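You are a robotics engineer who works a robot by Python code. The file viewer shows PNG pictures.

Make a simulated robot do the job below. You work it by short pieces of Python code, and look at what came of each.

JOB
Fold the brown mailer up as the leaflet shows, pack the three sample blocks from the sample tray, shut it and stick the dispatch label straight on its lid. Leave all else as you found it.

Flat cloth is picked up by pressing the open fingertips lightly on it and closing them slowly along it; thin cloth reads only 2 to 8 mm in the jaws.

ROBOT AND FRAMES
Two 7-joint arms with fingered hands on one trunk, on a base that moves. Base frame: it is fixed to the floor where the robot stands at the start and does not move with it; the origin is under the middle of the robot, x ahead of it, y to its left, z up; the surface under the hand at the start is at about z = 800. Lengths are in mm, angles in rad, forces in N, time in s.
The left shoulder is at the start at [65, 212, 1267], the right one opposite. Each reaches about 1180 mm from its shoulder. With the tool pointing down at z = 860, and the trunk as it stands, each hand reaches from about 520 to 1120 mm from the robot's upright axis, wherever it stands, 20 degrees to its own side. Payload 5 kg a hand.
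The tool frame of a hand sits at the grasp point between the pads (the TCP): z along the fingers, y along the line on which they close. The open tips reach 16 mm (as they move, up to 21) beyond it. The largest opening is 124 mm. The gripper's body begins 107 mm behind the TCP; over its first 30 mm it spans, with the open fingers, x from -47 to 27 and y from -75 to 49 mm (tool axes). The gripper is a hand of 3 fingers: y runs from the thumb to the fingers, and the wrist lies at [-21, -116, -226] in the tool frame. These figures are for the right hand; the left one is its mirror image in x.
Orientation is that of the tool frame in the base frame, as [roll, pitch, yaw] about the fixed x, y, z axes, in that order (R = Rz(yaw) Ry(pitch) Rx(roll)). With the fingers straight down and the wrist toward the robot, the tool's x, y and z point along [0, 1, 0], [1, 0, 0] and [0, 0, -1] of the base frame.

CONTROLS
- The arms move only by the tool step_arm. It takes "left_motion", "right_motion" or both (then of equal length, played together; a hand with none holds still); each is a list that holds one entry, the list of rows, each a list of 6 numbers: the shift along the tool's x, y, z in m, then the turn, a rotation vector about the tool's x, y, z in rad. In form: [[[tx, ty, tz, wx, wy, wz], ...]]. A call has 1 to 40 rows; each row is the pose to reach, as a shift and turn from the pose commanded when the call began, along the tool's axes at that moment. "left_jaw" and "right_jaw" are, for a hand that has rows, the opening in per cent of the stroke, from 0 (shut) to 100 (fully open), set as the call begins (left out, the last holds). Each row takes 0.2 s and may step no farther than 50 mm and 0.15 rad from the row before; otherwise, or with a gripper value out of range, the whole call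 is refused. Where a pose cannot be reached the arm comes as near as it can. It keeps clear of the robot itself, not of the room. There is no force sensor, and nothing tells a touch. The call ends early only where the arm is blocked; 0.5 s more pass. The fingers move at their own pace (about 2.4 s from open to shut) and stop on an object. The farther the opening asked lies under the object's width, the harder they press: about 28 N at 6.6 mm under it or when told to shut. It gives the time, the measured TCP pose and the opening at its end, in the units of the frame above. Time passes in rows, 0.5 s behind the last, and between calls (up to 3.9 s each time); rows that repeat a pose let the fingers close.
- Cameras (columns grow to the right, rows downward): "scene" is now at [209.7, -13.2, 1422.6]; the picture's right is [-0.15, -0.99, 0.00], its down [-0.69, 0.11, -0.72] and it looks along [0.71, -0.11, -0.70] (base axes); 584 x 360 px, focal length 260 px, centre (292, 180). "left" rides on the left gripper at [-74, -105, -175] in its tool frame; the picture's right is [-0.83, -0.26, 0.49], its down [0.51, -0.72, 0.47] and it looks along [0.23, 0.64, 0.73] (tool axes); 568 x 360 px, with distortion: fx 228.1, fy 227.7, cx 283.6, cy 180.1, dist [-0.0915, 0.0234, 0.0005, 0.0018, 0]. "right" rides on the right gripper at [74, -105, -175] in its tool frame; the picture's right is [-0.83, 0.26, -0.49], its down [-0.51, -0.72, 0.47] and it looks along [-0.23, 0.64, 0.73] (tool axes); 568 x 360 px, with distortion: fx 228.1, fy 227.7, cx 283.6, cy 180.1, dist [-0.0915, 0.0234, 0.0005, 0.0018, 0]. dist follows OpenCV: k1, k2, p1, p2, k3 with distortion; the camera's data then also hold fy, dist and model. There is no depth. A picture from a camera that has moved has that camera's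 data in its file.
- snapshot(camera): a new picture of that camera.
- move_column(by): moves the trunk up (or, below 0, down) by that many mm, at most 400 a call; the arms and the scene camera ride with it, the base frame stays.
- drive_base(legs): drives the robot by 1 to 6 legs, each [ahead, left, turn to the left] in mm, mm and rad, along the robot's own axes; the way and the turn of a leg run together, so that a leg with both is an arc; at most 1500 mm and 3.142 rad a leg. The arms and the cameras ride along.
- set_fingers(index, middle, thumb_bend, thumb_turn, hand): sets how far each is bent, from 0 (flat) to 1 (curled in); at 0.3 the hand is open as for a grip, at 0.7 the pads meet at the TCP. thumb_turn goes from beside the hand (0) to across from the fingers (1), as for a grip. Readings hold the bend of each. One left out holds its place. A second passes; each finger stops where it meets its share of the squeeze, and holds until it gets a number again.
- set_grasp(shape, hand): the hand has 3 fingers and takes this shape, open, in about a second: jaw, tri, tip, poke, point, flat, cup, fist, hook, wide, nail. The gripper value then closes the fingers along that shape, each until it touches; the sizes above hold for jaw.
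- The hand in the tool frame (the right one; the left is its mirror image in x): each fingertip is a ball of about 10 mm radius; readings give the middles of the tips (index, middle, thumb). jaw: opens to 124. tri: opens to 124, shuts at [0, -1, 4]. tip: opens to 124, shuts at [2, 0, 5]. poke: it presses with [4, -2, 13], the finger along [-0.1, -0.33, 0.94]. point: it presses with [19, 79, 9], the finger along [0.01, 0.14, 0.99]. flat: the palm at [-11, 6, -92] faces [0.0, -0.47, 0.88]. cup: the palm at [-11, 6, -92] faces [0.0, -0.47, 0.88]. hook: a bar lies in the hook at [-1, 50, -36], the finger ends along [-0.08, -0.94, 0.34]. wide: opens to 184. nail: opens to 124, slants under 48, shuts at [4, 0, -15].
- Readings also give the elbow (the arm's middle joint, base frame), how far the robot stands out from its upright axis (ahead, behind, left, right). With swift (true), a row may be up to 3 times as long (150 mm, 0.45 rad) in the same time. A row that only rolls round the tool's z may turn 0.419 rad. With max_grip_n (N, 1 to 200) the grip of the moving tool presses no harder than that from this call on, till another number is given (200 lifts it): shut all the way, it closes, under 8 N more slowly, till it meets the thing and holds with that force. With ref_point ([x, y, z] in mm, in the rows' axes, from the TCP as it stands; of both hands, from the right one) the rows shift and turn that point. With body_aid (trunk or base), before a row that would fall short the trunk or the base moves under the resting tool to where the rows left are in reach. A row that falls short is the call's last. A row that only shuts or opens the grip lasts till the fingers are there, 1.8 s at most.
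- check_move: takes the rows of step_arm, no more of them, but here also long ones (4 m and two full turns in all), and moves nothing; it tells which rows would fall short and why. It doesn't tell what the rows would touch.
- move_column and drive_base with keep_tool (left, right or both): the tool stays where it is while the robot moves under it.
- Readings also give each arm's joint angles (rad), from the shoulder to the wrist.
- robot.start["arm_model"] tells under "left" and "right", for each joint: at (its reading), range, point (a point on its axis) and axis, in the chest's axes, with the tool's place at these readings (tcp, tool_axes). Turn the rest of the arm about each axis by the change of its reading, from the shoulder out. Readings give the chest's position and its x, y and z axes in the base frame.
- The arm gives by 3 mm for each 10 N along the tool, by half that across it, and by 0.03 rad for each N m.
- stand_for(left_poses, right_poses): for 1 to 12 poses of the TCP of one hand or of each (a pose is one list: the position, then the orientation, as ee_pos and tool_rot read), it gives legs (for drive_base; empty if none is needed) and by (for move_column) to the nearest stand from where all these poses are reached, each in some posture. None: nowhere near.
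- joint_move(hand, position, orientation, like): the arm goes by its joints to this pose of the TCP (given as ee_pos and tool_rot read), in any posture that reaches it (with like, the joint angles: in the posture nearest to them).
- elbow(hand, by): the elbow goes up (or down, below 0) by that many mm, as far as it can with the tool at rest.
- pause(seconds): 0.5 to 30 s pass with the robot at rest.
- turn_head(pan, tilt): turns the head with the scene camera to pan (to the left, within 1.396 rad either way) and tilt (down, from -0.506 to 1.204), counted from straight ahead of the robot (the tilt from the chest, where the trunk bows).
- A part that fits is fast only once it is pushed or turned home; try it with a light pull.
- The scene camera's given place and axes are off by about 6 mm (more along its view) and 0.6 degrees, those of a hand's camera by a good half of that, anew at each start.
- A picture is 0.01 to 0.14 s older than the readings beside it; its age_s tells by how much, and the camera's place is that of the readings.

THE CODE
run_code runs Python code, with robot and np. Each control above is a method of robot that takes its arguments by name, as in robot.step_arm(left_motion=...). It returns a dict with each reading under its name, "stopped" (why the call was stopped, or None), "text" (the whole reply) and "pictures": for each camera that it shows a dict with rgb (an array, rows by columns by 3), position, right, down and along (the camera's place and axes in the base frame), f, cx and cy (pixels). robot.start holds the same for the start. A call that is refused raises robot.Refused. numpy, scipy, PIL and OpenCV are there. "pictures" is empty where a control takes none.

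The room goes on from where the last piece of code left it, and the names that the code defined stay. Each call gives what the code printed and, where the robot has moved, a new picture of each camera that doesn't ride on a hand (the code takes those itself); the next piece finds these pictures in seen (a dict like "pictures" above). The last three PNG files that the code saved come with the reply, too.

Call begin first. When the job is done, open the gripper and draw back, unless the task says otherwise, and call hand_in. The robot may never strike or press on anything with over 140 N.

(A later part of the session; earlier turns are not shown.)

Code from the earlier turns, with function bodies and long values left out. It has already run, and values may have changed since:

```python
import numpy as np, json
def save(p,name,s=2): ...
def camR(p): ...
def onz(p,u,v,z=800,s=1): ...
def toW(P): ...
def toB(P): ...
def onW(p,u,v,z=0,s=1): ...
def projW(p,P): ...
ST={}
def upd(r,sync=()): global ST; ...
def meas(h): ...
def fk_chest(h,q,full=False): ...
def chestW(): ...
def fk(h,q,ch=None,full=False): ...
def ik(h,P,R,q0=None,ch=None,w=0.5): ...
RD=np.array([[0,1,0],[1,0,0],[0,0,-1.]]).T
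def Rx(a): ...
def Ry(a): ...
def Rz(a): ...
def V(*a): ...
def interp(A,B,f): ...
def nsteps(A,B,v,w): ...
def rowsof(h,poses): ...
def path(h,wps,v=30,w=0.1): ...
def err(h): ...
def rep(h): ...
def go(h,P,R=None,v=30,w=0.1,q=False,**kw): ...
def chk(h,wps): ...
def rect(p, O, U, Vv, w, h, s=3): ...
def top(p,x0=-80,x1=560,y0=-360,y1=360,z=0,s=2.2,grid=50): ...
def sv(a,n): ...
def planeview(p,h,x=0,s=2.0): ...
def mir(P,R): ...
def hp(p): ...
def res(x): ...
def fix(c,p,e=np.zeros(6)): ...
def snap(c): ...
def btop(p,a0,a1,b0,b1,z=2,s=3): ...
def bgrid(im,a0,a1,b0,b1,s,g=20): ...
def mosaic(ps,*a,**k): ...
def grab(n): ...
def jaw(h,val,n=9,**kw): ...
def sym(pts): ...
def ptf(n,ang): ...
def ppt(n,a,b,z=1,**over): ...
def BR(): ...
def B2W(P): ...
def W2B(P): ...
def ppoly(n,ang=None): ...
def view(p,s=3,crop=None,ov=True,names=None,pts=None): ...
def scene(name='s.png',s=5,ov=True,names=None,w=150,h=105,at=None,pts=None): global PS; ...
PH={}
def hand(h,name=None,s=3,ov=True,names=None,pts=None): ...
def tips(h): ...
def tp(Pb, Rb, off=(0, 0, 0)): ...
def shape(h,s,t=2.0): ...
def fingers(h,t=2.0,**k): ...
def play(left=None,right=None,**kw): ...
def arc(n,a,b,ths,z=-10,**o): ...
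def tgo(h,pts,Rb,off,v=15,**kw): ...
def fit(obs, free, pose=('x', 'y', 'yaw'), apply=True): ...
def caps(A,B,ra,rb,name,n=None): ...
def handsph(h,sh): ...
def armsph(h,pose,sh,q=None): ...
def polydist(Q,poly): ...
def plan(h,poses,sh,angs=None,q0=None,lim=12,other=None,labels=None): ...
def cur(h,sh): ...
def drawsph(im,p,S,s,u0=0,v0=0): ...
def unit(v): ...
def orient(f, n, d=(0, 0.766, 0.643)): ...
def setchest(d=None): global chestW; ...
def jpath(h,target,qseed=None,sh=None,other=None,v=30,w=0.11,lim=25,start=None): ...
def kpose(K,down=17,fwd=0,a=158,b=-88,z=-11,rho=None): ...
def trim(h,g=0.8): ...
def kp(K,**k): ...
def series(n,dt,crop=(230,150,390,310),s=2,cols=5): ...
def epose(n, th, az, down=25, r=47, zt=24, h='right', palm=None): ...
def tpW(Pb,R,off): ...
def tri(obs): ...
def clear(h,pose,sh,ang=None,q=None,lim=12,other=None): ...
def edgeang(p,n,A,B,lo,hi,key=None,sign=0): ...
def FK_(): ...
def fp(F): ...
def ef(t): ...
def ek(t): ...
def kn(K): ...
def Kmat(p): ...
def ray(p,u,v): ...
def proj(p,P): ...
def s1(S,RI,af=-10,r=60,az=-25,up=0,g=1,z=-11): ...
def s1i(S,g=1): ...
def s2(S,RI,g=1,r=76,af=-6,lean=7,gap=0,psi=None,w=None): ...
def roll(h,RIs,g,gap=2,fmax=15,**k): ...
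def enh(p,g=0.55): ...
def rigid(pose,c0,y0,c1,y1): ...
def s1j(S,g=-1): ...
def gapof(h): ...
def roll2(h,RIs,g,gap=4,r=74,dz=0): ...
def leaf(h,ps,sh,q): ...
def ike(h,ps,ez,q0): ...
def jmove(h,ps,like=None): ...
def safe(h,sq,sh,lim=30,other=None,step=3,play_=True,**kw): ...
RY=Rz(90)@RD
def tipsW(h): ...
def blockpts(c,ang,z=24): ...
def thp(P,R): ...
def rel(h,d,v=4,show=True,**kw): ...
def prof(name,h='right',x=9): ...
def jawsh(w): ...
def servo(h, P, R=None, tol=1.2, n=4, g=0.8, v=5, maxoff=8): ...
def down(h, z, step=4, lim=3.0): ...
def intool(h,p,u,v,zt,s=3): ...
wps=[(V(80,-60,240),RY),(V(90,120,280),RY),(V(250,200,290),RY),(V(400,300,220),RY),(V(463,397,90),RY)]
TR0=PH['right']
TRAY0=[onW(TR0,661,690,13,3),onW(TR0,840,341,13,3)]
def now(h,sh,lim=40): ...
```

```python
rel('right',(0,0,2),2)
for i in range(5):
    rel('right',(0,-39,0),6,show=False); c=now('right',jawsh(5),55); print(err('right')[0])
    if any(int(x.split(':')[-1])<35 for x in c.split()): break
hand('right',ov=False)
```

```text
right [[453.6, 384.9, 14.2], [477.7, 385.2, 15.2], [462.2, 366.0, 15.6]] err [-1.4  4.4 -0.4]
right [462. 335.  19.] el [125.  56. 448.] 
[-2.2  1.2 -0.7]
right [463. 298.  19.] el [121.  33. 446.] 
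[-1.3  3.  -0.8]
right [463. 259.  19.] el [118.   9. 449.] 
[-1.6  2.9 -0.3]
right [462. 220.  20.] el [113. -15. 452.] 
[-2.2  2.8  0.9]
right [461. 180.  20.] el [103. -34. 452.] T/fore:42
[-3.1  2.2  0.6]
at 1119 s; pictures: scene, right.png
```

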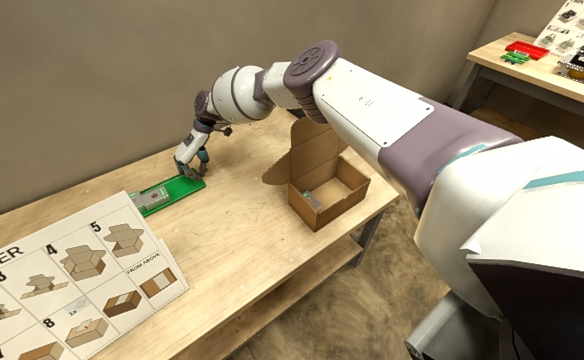

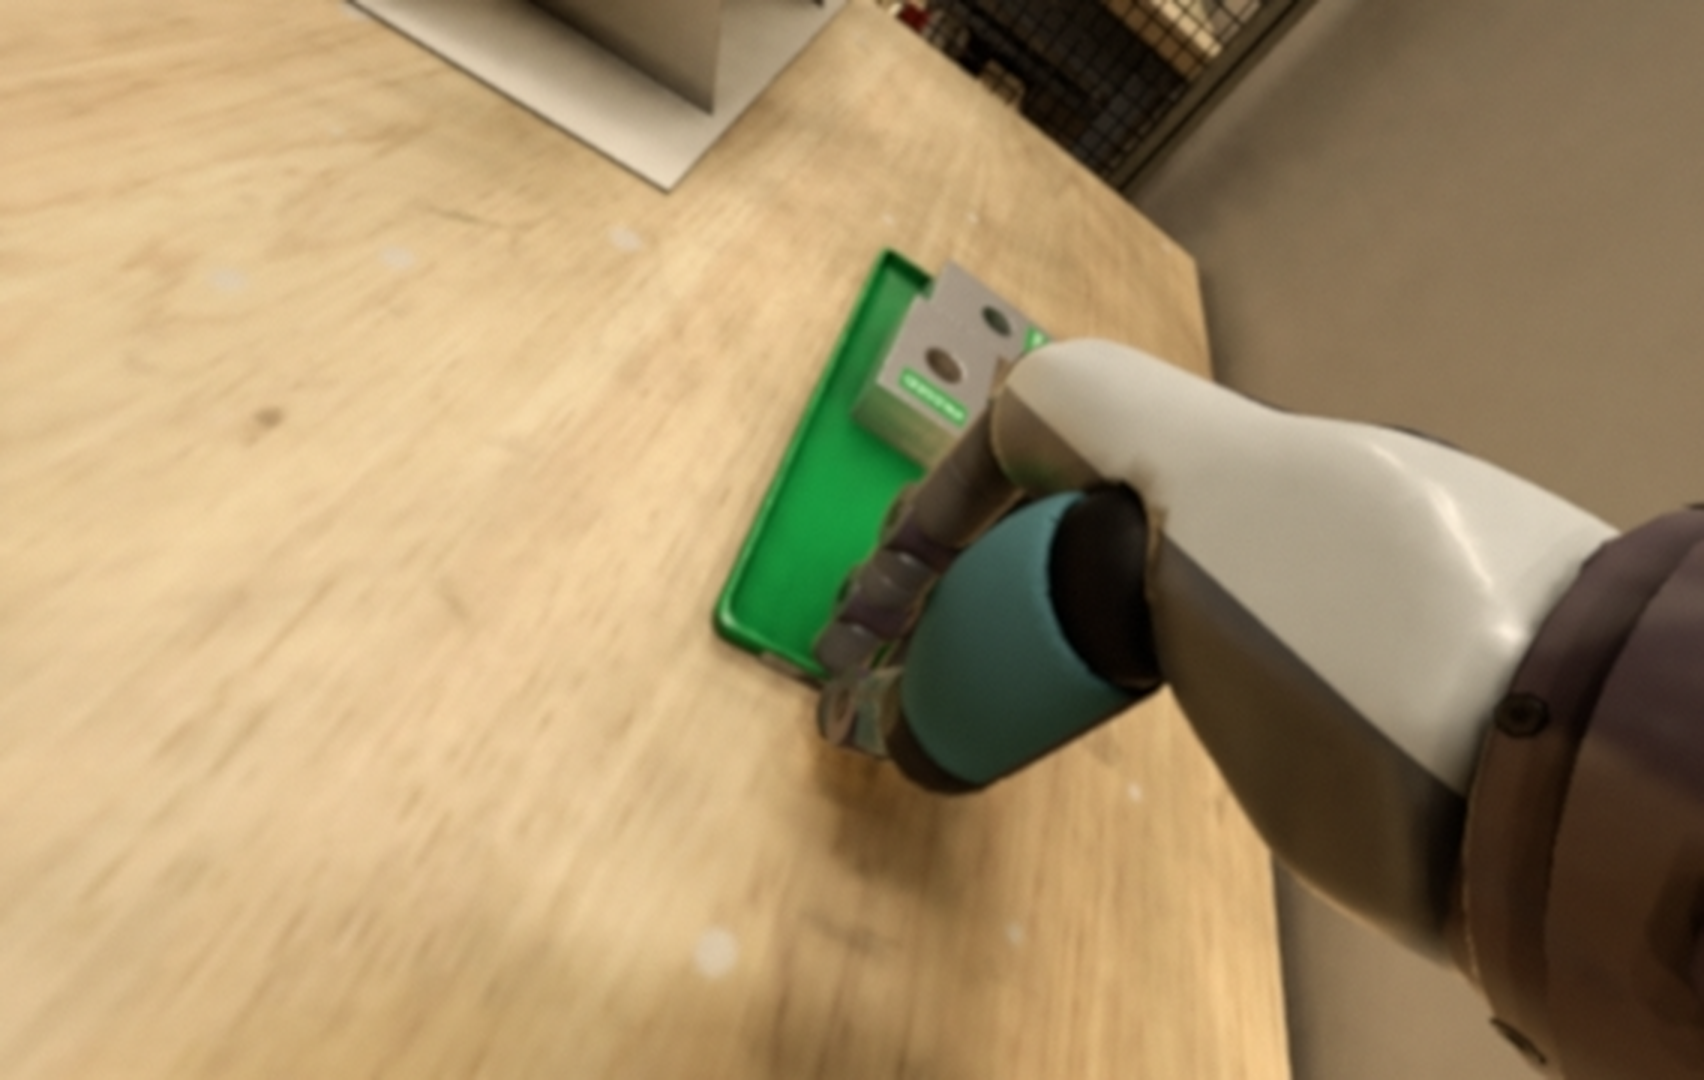

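```python
jaw('right',16,n=4,max_grip_n=200); rel('right',(0,0,25),6); go('right',V(450,250,130),RY,v=15); jaw('right',46,n=4)
hand('right',ov=False); sv(top(PH['right'],380,550,150,470,z=24,s=4.5,grid=20),'t.png')
for yw,ln in ((0,0),(0,8),(0,-6)):
    R=Rz(yw)@Rx(-ln)@RD; sq=path('right',[(V(466,335,130),R),(V(466,335,20),R)],v=30)
    q=plan('right',sq[::3]+[sq[-1]],jawsh(58),lim=-50); print(yw,ln,leaf('right',sq[-1],jawsh(58),q),clear('right',sq[-1],jawsh(58),None,q,60))
```

```text
right [[455.2, 198.7, 36.7], [478.9, 199.3, 36.6], [462.8, 159.4, 38.8]] err [-1.1  2.  -2.3]
right P [446.8 252.6 129. ] err [-3.2  2.6 -1. ] [-0.5  0.1 -0. ] w 21.2 q [1.915, 0.412, -2.166, 1.051, -0.497, 0.883, 1.719]
0 e0 [ 1.9  0.4 -2.2  1.1 -0.5  0.8  1.8] el [108. -50. 546.] 
1 e0 [ 2.   0.4 -2.3  1.2 -0.5  0.5  2.1] el [107. -45. 583.] 
2 e0 [ 2.1  0.3 -2.5  1.3 -0.4  0.2  2.4] el [111.  -6. 632.] 
3 e22 [ 2.1  0.3 -2.5  1.3 -0.7  0.2  3. ] el [114.   5. 631.] 
4 e62 [ 2.1  0.3 -2.5  1.3 -0.5  0.2  3. ] el [117.   7. 619.] 
5 e0 [ 2.2  0.1 -2.5  1.4  1.2 -0.6  1.7] el [120.  79. 653.] 
6 e0 [ 2.   0.1 -2.5  1.3  1.1 -0.6  1.8] el [133.  88. 586.] 
7 e0 [ 2.   0.1 -2.5  1.3  1.  -0.6  1.8] el [135.  91. 563.] 
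0 0 (51, 'fore') table/idx3:5 table/mid3:5 table/th3:6
0 e0 [ 1.9  0.4 -2.2  1.1 -0.5  0.8  1.8] el [108. -50. 549.] 
1 e0 [ 2.   0.4 -2.4  1.2 -0.5  0.5  2.1] el [108. -38. 594.] 
2 e0 [ 2.1  0.3 -2.5  1.4 -0.7  0.2  2.7] el [111.   0. 638.] 
3 e34 [ 2.1  0.3 -2.5  1.3 -0.8  0.3  3. ] el [116.  15. 632.] 
4 e78 [ 2.1  0.3 -2.5  1.3 -0.6  0.2  3. ] el [120.  21. 620.] 
5 e121 [ 2.1  0.3 -2.5  1.3 -0.4  0.1  3. ] el [119.  10. 608.] 
6 e115 [ 1.9  0.2 -2.5  1.2 -0.4  0.   3. ] el [128.  24. 546.] 
7 e113 [ 1.9  0.2 -2.5  1.2 -0.4  0.   3. ] el [129.  30. 524.]  LEAFLET/wrist:45
0 8 (55, 'wrist') table/idx3:4 table/th3:6 table/mid3:7 LEAFLET/wrist:45
0 e0 [ 1.9  0.4 -2.2  1.1 -0.5  0.8  1.8] el [108. -50. 545.] 
1 e0 [ 2.   0.4 -2.3  1.2 -0.5  0.5  2.1] el [106. -49. 575.] 
2 e0 [ 2.1  0.3 -2.5  1.3 -0.4  0.3  2.4] el [110. -19. 620.] 
3 e13 [ 2.1  0.3 -2.5  1.4 -0.7  0.2  3. ] el [112.  -2. 631.] 
4 e49 [ 2.1  0.3 -2.5  1.3 -0.5  0.1  3. ] el [115.  -2. 619.] 
5 e0 [ 2.2  0.2 -2.5  1.4  1.1 -0.5  1.8] el [119.  59. 651.] 
6 e0 [ 2.   0.2 -2.5  1.4  1.  -0.5  1.9] el [132.  65. 583.] 
7 e0 [ 2.   0.2 -2.5  1.3  0.9 -0.5  1.9] el [134.  69. 559.] 
0 -6 (67, 'wrist') table/mid3:3 table/idx3:6 table/th3:6
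at 1127 s; pictures: scene, right.png, t.png
```

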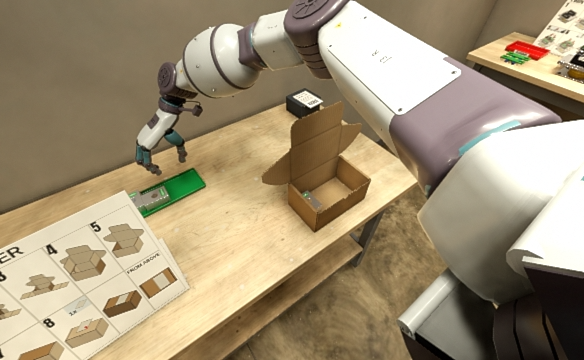

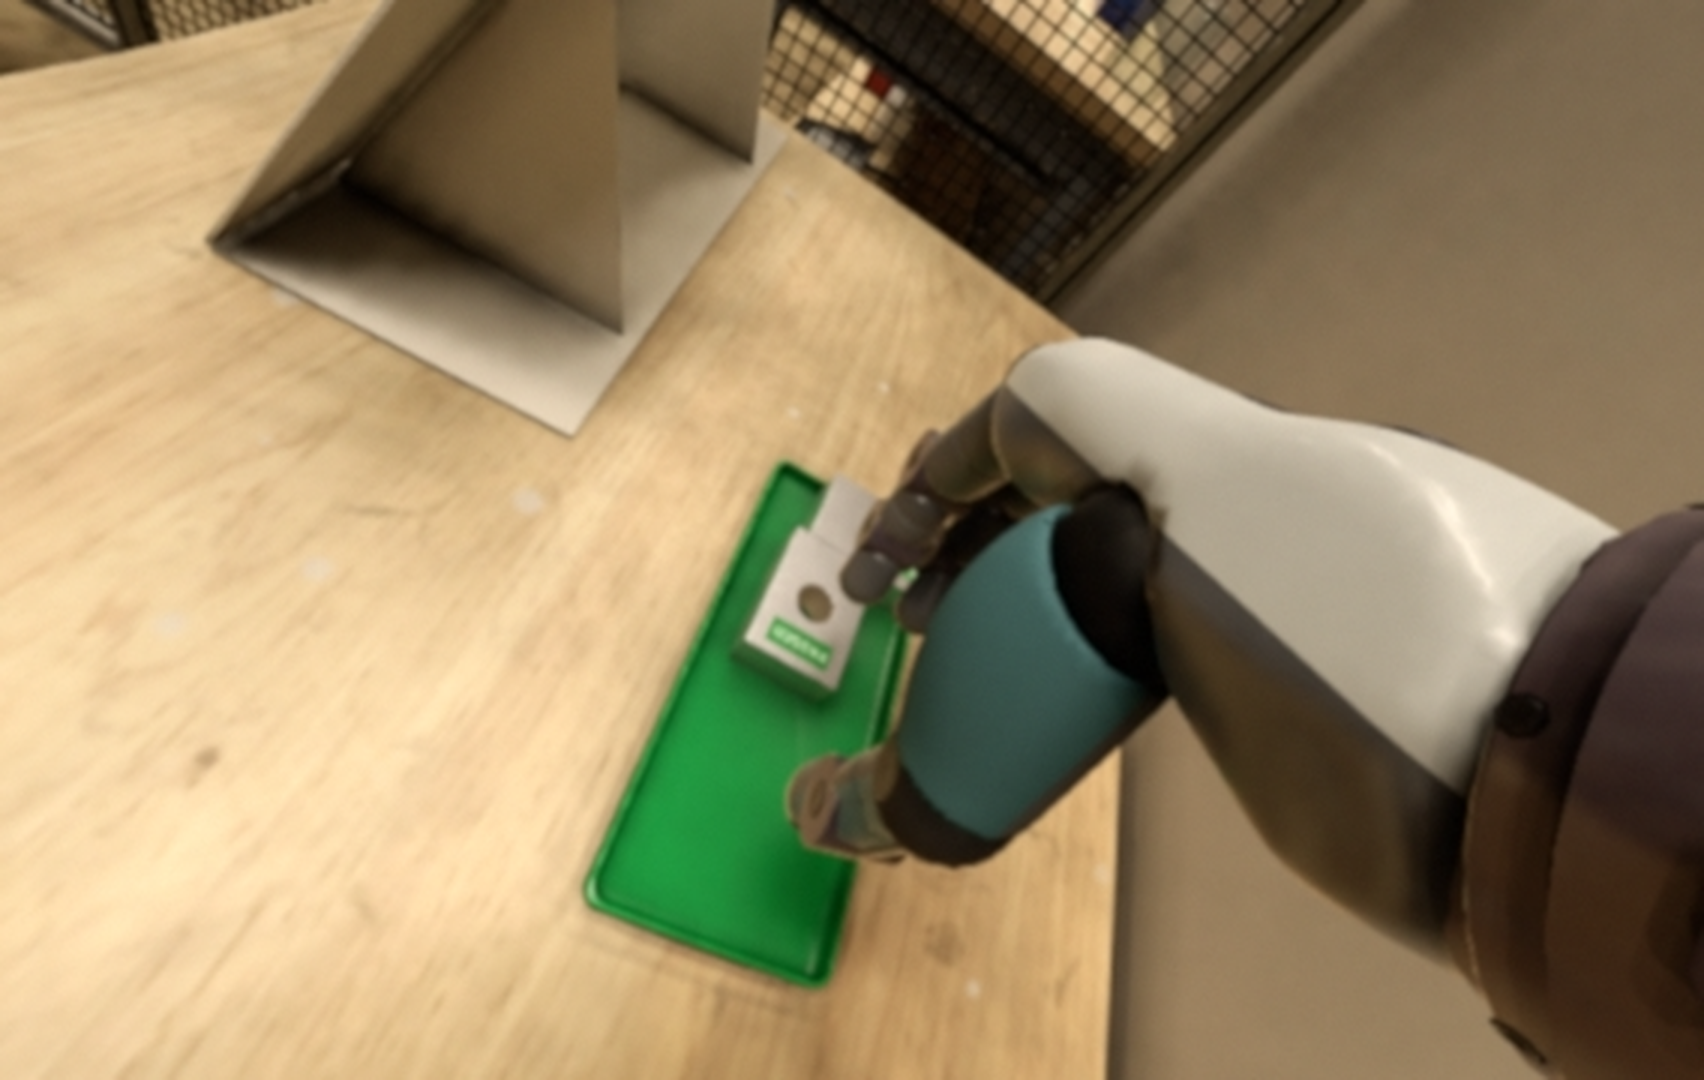

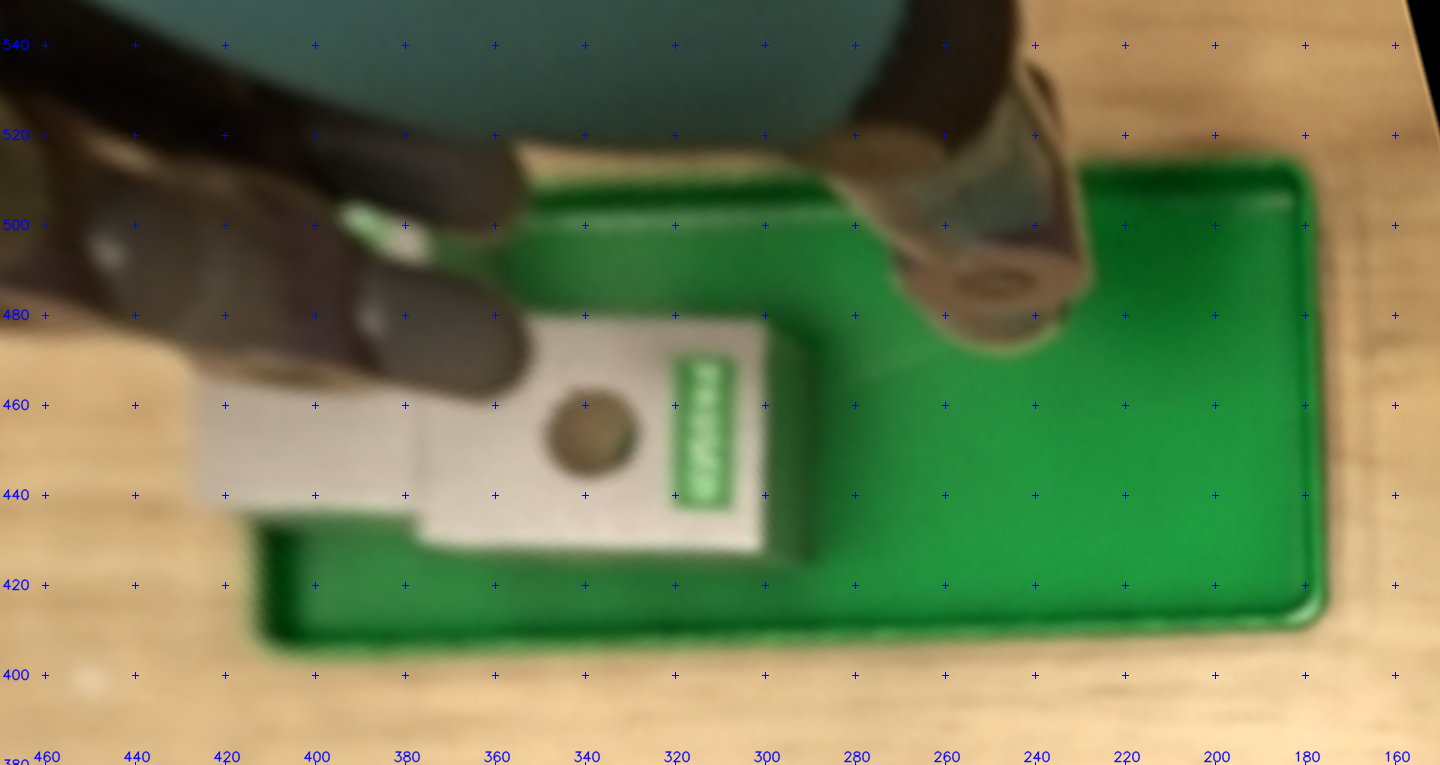

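```python
R14=Ry(-14)@RY; IT=np.array(ST['right_fingertips'])[0]
def idx(P,R=R14): return V(*P)-R@IT,R
safe('right',path('right',[idx((454,339,70))],v=15),jawsh(58),lim=30)
servo('right',idx((454,339,48))[0],R14); print(tipsW('right'))
down('right',idx((454,339,28))[0][2],step=3,lim=3); print(tipsW('right'),err('right'))
now('right',jawsh(58),50)
hand('right','r1.png',ov=False)
for i in range(3): rel('right',(0,-17,0),4)
now('right',jawsh(58),50)
hand('right',ov=False)
```

```text
right P [458.1 305.   74.3] err [-2.9  3.7 -2.2] [-0.6  0.1 -0.4] w 56.0 q [1.873, 0.389, -2.183, 1.173, -0.599, 0.529, 1.686]
elbow [112. -35. 521.]
right servo e [-0.5  0.4  0.1] off [ 2.7 -2.6  1.5]
[[453.6 339.4  47.9]
 [477.2 340.2  53.3]
 [460.5 262.4  51.9]]
contact at [462.6 301.9  45.2] lag 5.6
[[456.1 338.5  38.2]
 [479.3 340.4  44.3]
 [462.6 262.6  42.1]] (array([-1.1,  3.2,  4.2]), array([ 0. ,  0.1, -0.3]))
right [463. 302.  45.] el [111. -29. 490.] 
right [[456.5, 326.0, 35.7], [480.7, 324.6, 40.8], [464.4, 246.7, 39.6]] err [0.5 4.4 1.5]
right [[453.8, 305.9, 35.5], [478.0, 307.1, 41.8], [463.0, 228.2, 40.0]] err [-1.9  3.5  2.1]
right [[458.2, 288.2, 34.8], [479.8, 287.3, 41.3], [465.0, 209.5, 38.9]] err [0.2 1.9 0.9]
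right [464. 250.  42.] el [ 99. -60. 491.]
at 1137 s; pictures: scene, r1.png, right.png
```

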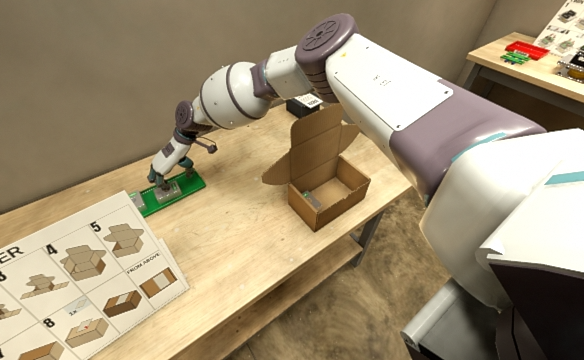

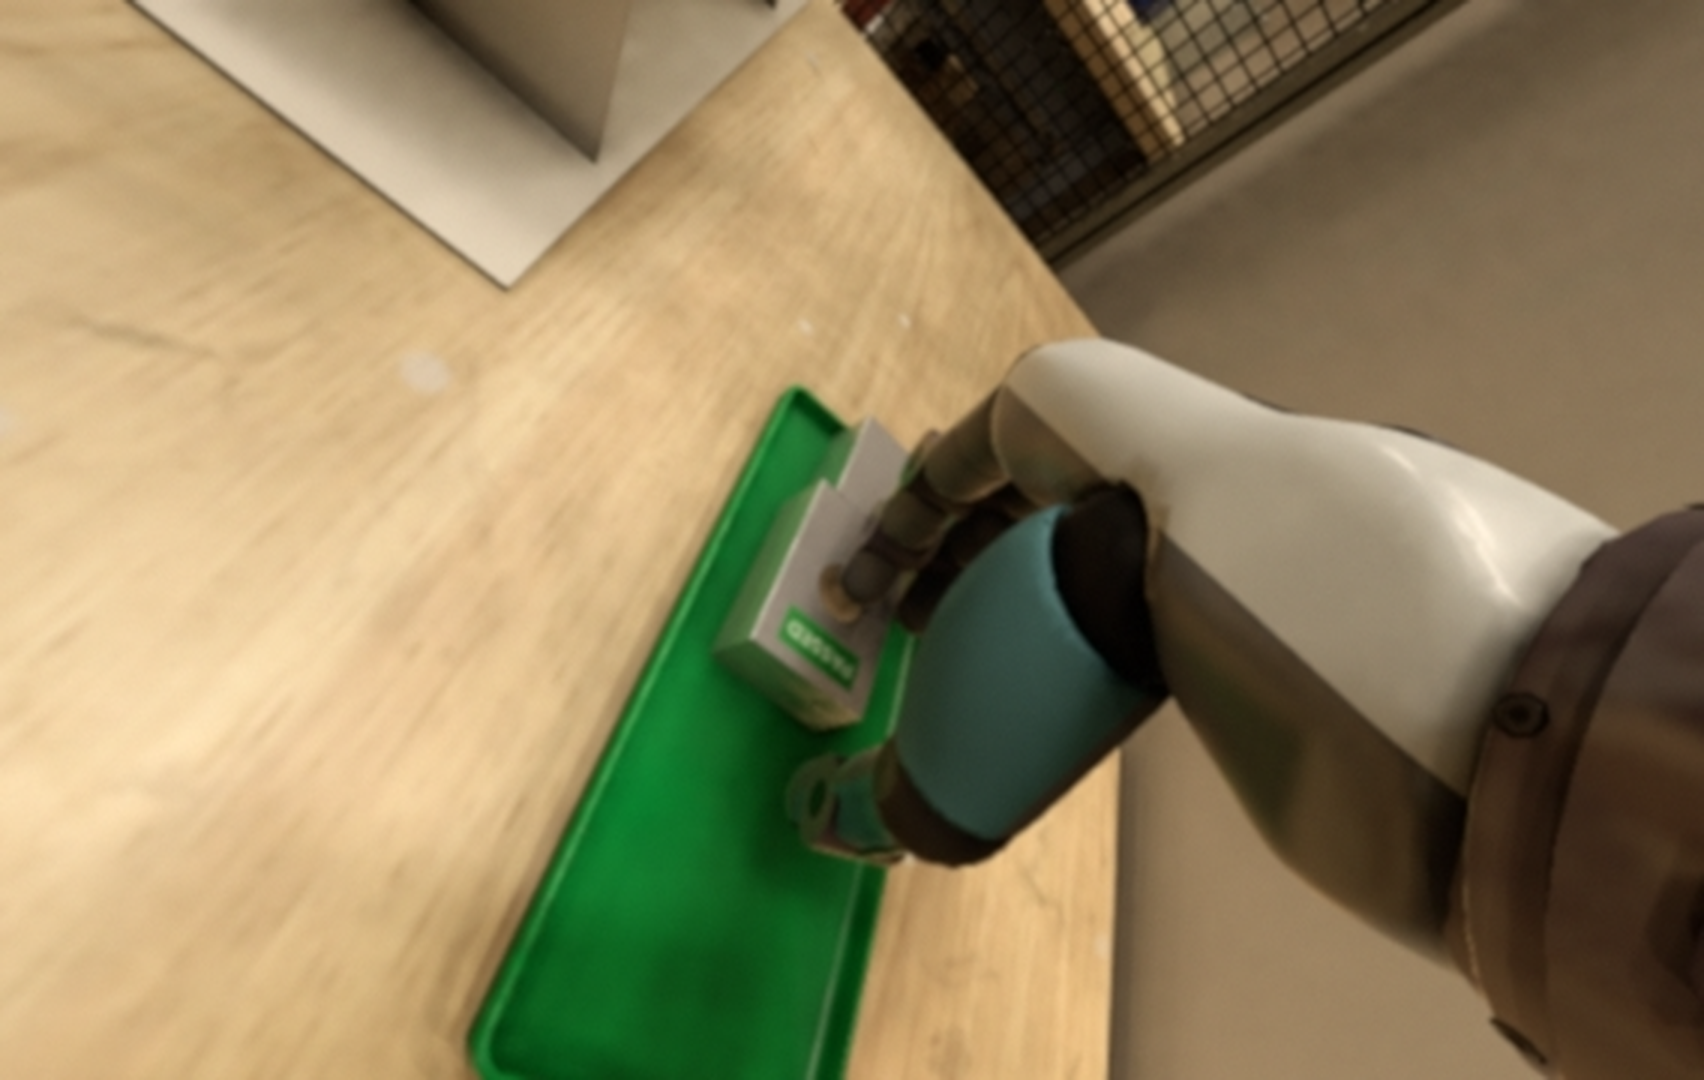

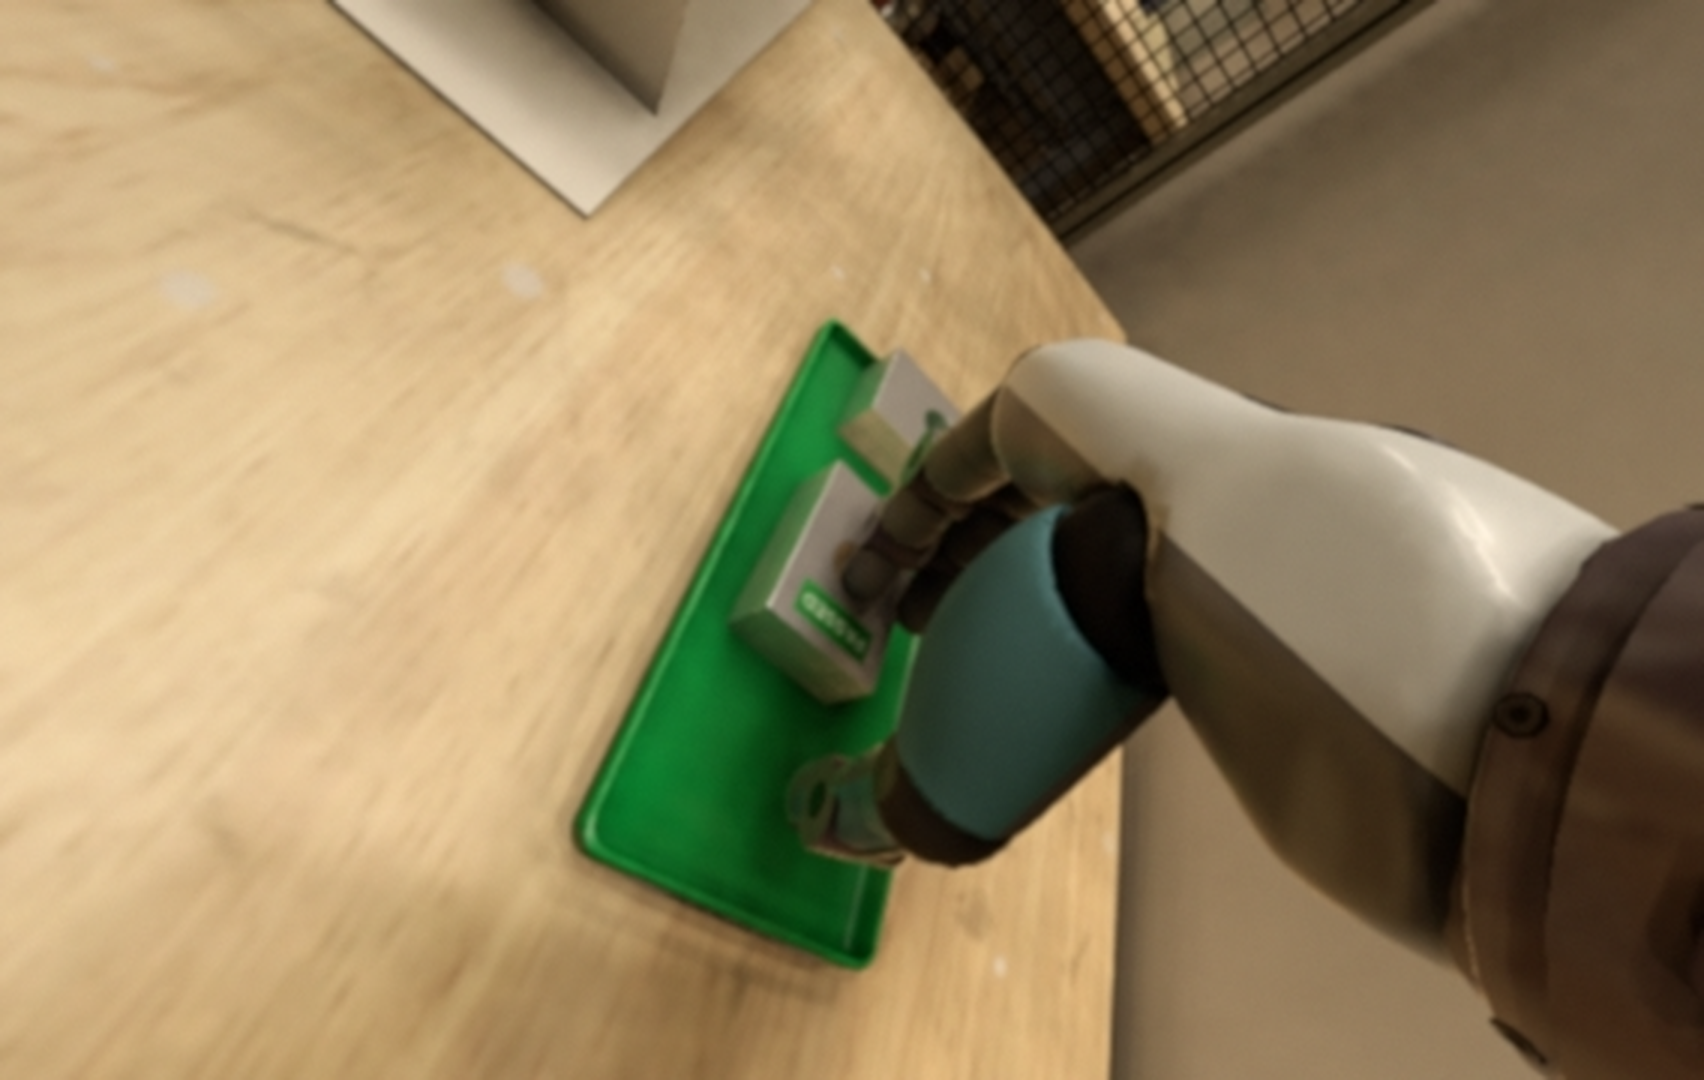

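```python
rel('right',(0,0,20),6); go('right',V(440,270,130),RY,v=15,w=0.08); jaw('right',68,n=3); print(ST['right_fingertips'])
hand('right',ov=False); sv(top(PH['right'],380,550,150,470,z=24,s=4.5,grid=20),'t.png')
```

```text
right [[456.1, 289.0, 52.1], [478.2, 290.5, 58.2], [463.6, 211.1, 56.2]] err [-1.2  3.5 -1.9]
right P [436.5 271.1 129.6] err [-3.5  1.1 -0.4] [-0.4  0.2 -0.1] w 57.2 q [1.92, 0.407, -2.159, 1.093, -0.518, 0.85, 1.761]
[[7.8, 50.5, 5.0], [-15.7, 51.6, 4.8], [-0.4, -52.1, 2.9]]
at 1141 s; pictures: scene, right.png, t.png
```

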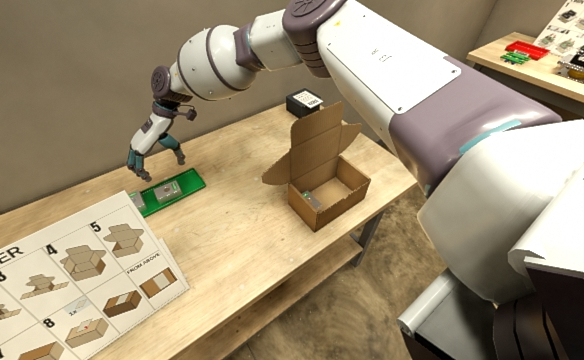

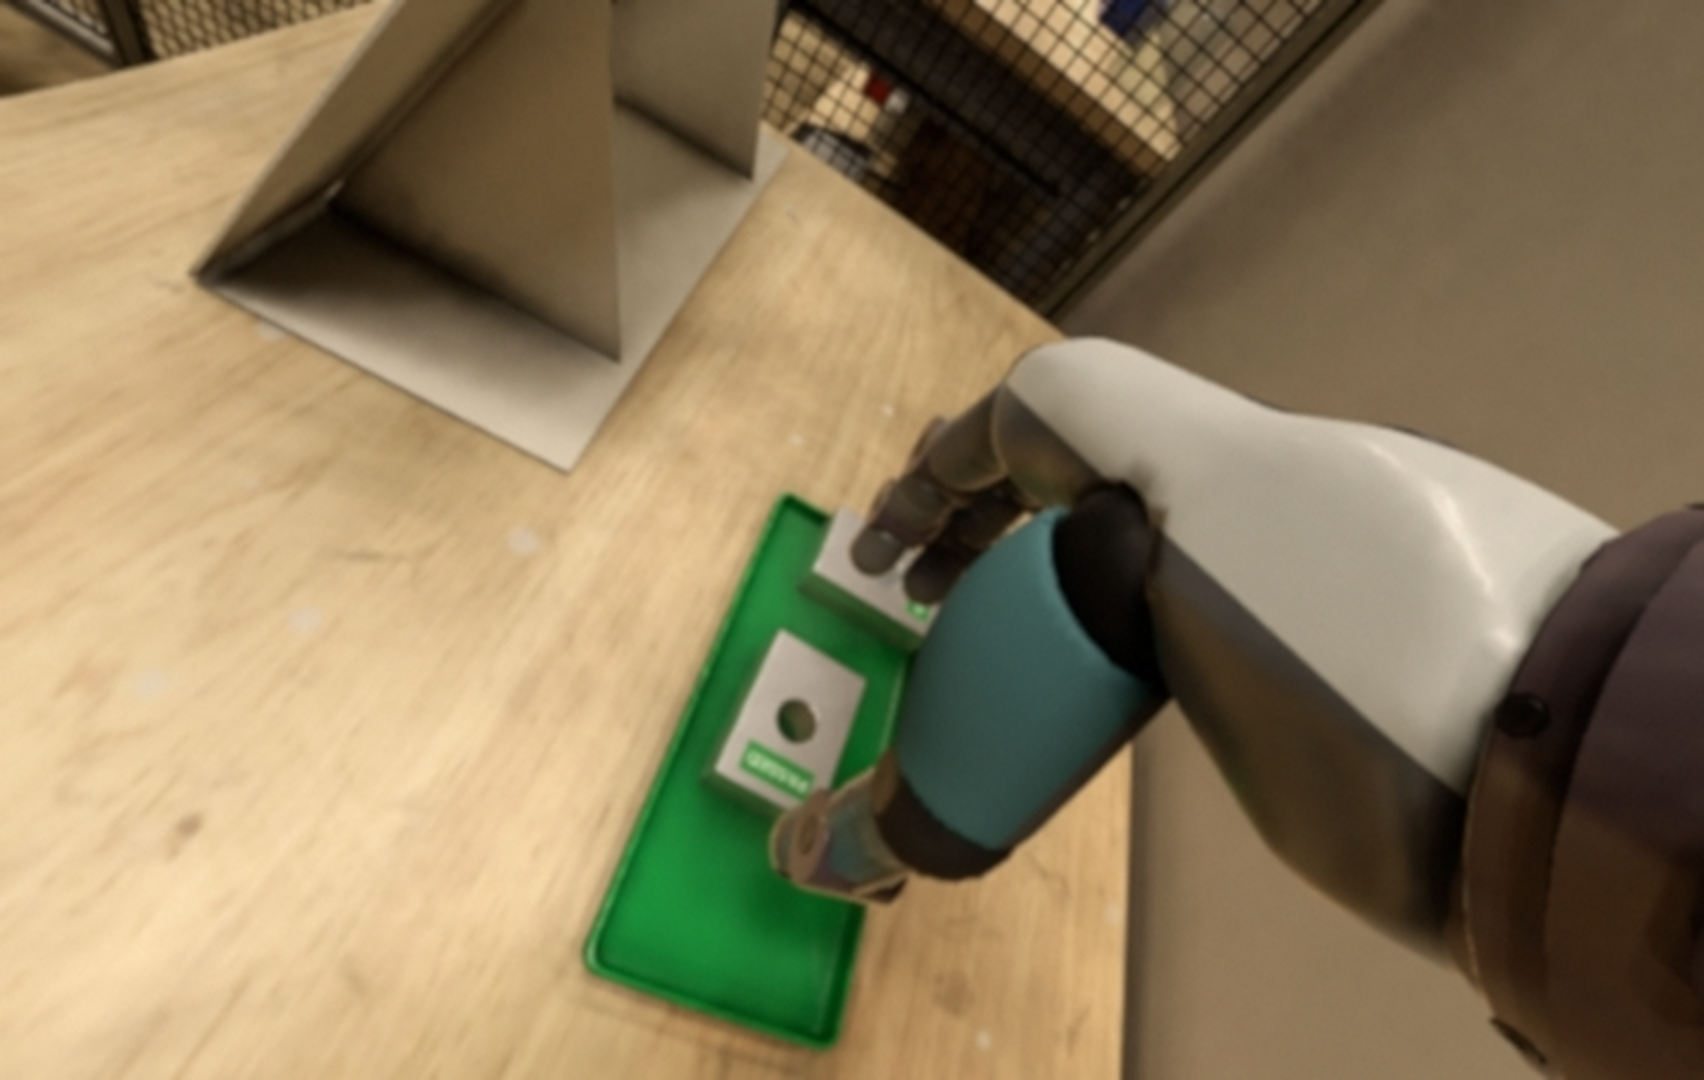

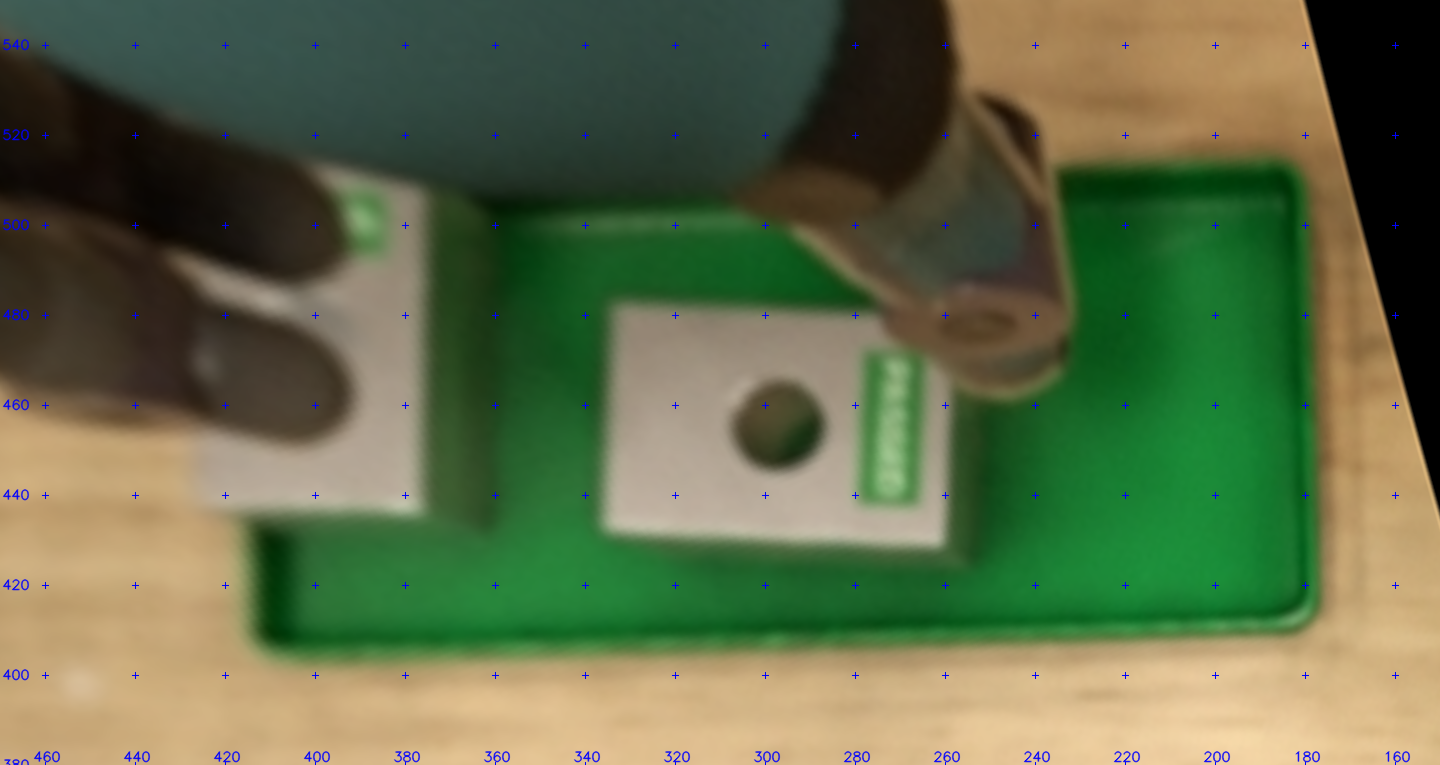

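```python
R87=Rz(87.5)@RD
go('right',V(453,295,70),R87,v=15); servo('right',V(453,296,44),R87); print(tipsW('right'))
down('right',21,step=4,lim=3.5); print(tipsW('right'),err('right'))
print(jaw('right',0,n=6,max_grip_n=22),ST['right_fingertips'],err('right')); ZG=meas('right')[0][2]
rel('right',(0,0,10),3); rel('right',(0,0,50),10); print(ST['right_grip_width']); hand('right',ov=False)
for P0,y0 in ((V(90,220,0),65),(V(60,200,0),55),(V(60,220,0),70)):
    sq=path('right',[(V(400,260,160),RY),(V(250,200,170),Rz(80)@RD),(P0+V(0,0,100),Rz(y0)@RD),(P0+V(0,0,30),Rz(y0)@RD),(P0+V(0,0,80),Rz(y0)@RD),(P0+V(0,0,80),Rz(y0+90)@RD),(P0+V(0,0,30),Rz(y0+90)@RD)],v=25)
    print(P0,y0,len(sq)); plan('right',sq[::5]+[sq[-1]],jawsh(84),lim=12)
```

```text
right P [451.7 297.9  68.4] err [-1.3  2.9 -1.6] [-0.4  0.1 -0.1] w 82.3 q [1.813, 0.33, -2.142, 0.967, -0.513, 0.812, 1.745]
right servo e [-0.9  0.9 -0.3] off [ 0.5 -1.7 -0.6]
[[446.6 347.7  38.4]
 [470.1 347.7  38.5]
 [450.1 244.8  41.1]]
[[447.2 346.2  15.1]
 [470.8 346.3  15.2]
 [450.8 243.4  17.6]] (array([-0.8,  1.1, -1.3]), array([-0.3,  0.1, -0.1]))
68.0 [[9.7, 42.9, 5.8], [-15.3, 43.0, 4.9], [0.4, -46.3, 4.6]] (array([-2. ,  1. , -0.4]), array([-0.4,  0.1, -0.1]))
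right [[445.0, 338.8, 24.3], [470.0, 337.8, 25.2], [451.1, 248.5, 26.5]] err [-0.8  1.2 -1.2]
right [[444.9, 338.8, 73.5], [469.9, 337.8, 74.4], [451.0, 248.5, 75.7]] err [-0.9  1.2 -2. ]
67.9
[ 90. 220.   0.] 65 43
0 e0 [ 1.9  0.4 -2.2  1.  -0.5  0.8  1.8] el [115. -23. 521.] 
1 e0 [ 2.   0.5 -2.2  1.4 -0.5  0.7  1.8] el [ 82. -98. 593.] 
2 e0 [ 2.2  0.7 -2.4  1.8 -0.6  0.5  2. ] el [  25. -167.  654.] 
3 e0 [ 2.3  0.8 -2.5  2.1 -1.4  0.2  2.9] el [  -3. -201.  651.] 
4 e35 [ 2.1  0.8 -2.5  2.1 -1.5  0.2  3. ] el [ -12. -225.  596.] 
5 e0 [ 1.   1.  -1.1  2.2 -2.   0.9  3. ] el [-156. -275.  331.] 
6 e0 [ 1.   1.  -1.1  2.1 -1.6  1.1  2.3] el [-125. -254.  322.] 
7 e0 [ 1.1  0.9 -1.1  2.  -1.5  1.4  1.9] el [ -83. -219.  312.] 
8 e0 [ 1.2  0.7 -1.2  1.9 -1.4  1.6  1.5] el [ -40. -180.  311.] 
9 e0 [ 1.1  0.7 -1.2  1.8 -1.5  1.6  1.5] el [ -47. -173.  294.] 
[ 60. 200.   0.] 55 44
0 e0 [ 1.9  0.4 -2.2  1.  -0.5  0.8  1.8] el [115. -23. 521.] 
1 e0 [ 2.   0.5 -2.2  1.4 -0.5  0.7  1.8] el [ 82. -98. 593.] 
2 e0 [ 2.2  0.7 -2.4  1.8 -0.6  0.5  2. ] el [  25. -167.  654.] 
3 e3 [ 2.3  0.8 -2.5  2.1 -1.5  0.2  3. ] el [ -16. -215.  649.] 
4 e56 [ 2.2  1.  -2.5  2.2 -1.5  0.2  3. ] el [ -71. -275.  587.] 
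5 e57 [ 2.1  1.  -2.5  2.2 -1.5  0.2  3. ] el [ -61. -269.  577.] 
6 e0 [ 2.1  0.9 -2.5  2.2 -1.8  0.3  2.9] el [ -29. -242.  591.] 
7 e0 [ 1.9  0.9 -2.2  2.1 -1.2  0.7  2. ] el [ -32. -249.  532.] 
8 e0 [ 1.9  0.8 -2.1  2.  -1.1  1.   1.5] el [   6. -212.  523.] 
9 e0 [ 1.8  0.8 -2.1  1.9 -1.1  1.   1.4] el [  22. -192.  495.] 
[ 60. 220.   0.] 70 44
0 e0 [ 1.9  0.4 -2.2  1.  -0.5  0.8  1.8] el [115. -23. 521.] 
1 e0 [ 2.   0.5 -2.2  1.4 -0.5  0.7  1.8] el [ 82. -98. 593.] 
2 e0 [ 2.2  0.7 -2.4  1.8 -0.6  0.5  2. ] el [  25. -167.  654.] 
3 e0 [ 2.3  0.8 -2.5  2.1 -1.2  0.2  2.7] el [  -5. -202.  654.] 
4 e0 [ 0.7  1.  -0.8  2.3 -2.1  1.1  3. ] el [-196. -269.  291.] 
5 e0 [ 0.7  1.  -0.9  2.3 -2.1  1.   3. ] el [-201. -267.  284.] 
6 e0 [ 0.8  0.9 -0.9  2.2 -1.7  1.2  2.4] el [-165. -247.  278.] 
7 e0 [ 0.9  0.8 -0.9  2.  -1.6  1.5  1.9] el [-119. -214.  269.] 
8 e0 [ 1.   0.7 -1.   2.  -1.5  1.7  1.6] el [ -74. -177.  268.] 
9 e0 [ 1.   0.7 -1.1  1.9 -1.6  1.7  1.5] el [ -75. -164.  254.]
at 1153 s; pictures: scene, right.png
```

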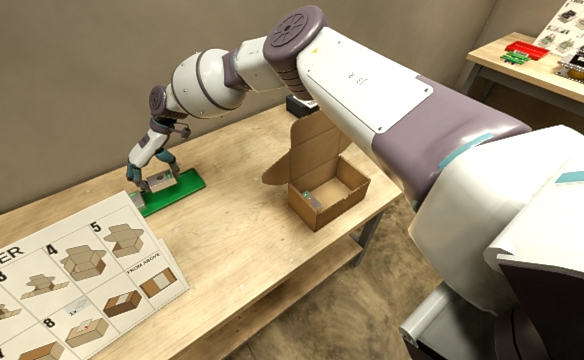

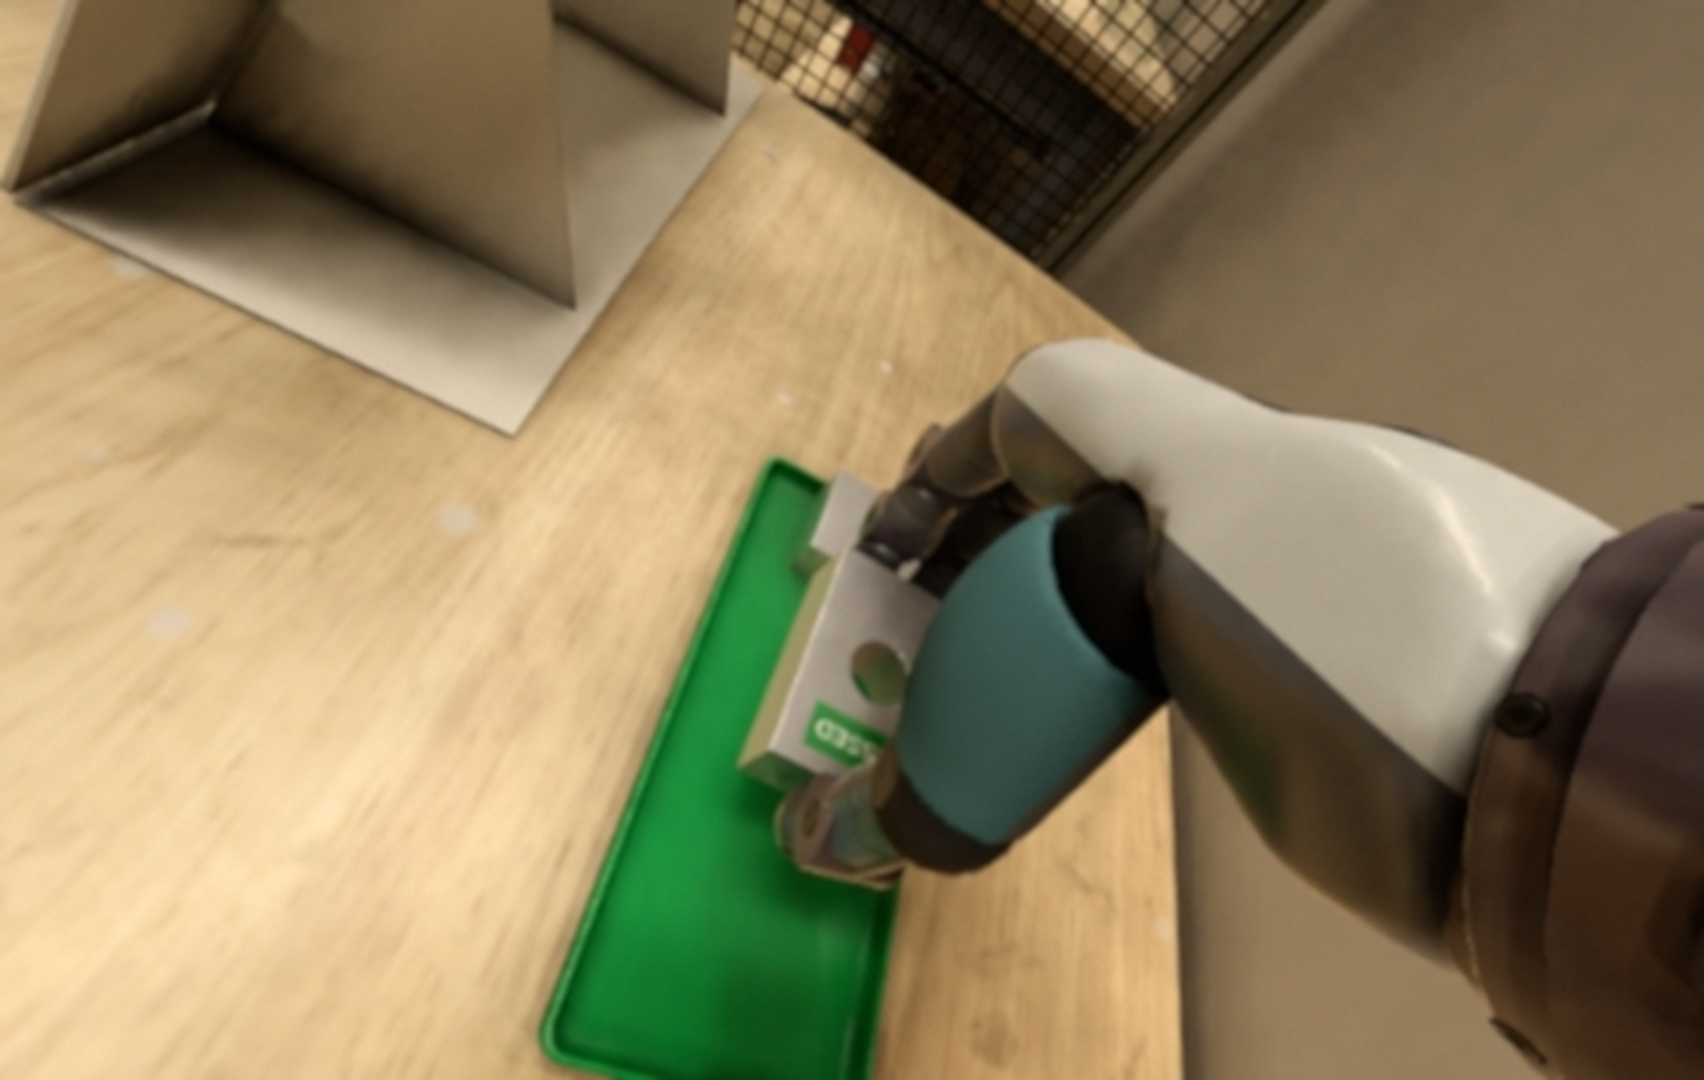

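```python
P0=V(80,215,0)
ok=safe('right',path('right',[(V(400,260,150),RY),(V(250,215,150),Rz(105)@RD),(P0+V(0,0,110),Rz(125)@RD)],v=22),jawsh(76),lim=30,other=cur('left','shut'))
if ok: ok=safe('right',path('right',[(P0+V(0,0,90),Rz(170)@RD),(P0+V(0,0,45),Rz(170)@RD)],v=15,w=0.08),jawsh(76),lim=20)
if ok:
    down('right',ZG-2.5,step=4,lim=3); print(tipsW('right'),err('right')); jaw('right',70,n=4,max_grip_n=200)
    rel('right',(0,0,60),10)
    ok=safe('right',path('right',[(P0+V(-10,-20,120),Rz(82)@RD)],v=15,w=0.1),jawsh(86),lim=20,right_jaw=48)
hand('right',ov=False); sv(top(PH['right'],0,160,120,320,z=22,s=6,grid=20),'t.png')
```

```text
right P [ 77.4 217.8 112.4] err [-2.6  2.8  2.4] [-0.4 -0.2 -0.1] w 67.3 q [2.014, 0.826, -2.222, 2.051, -0.991, 0.784, 1.738]
elbow [   4. -214.  568.]
right P [ 79.6 216.7  43.7] err [-0.4  1.7 -1.3] [-0.7 -0.1 -0. ] w 66.7 q [1.866, 0.602, -2.18, 1.855, -1.049, 1.166, 1.152]
elbow [  71. -124.  518.]
[[ 33.1 215.9  13.9]
 [ 38.2 238.4  13.4]
 [122.4 208.7  16. ]] (array([-2.4,  1.5,  0.2]), array([-0.7, -0.1, -0. ]))
right [[23.8, 219.8, 72.4], [28.8, 244.3, 73.9], [130.6, 209.7, 75.4]] err [-2.   4.3 -0.7]
right P [ 68.9 199.6 120.4] err [-1.1  4.6  0.4] [-0.1  0.1 -0.2] w 58.5 q [1.894, 1.08, -2.115, 2.253, -1.681, 0.546, 2.817]
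elbow [ -85. -288.  527.]
at 1172 s; pictures: scene, right.png, t.png
```

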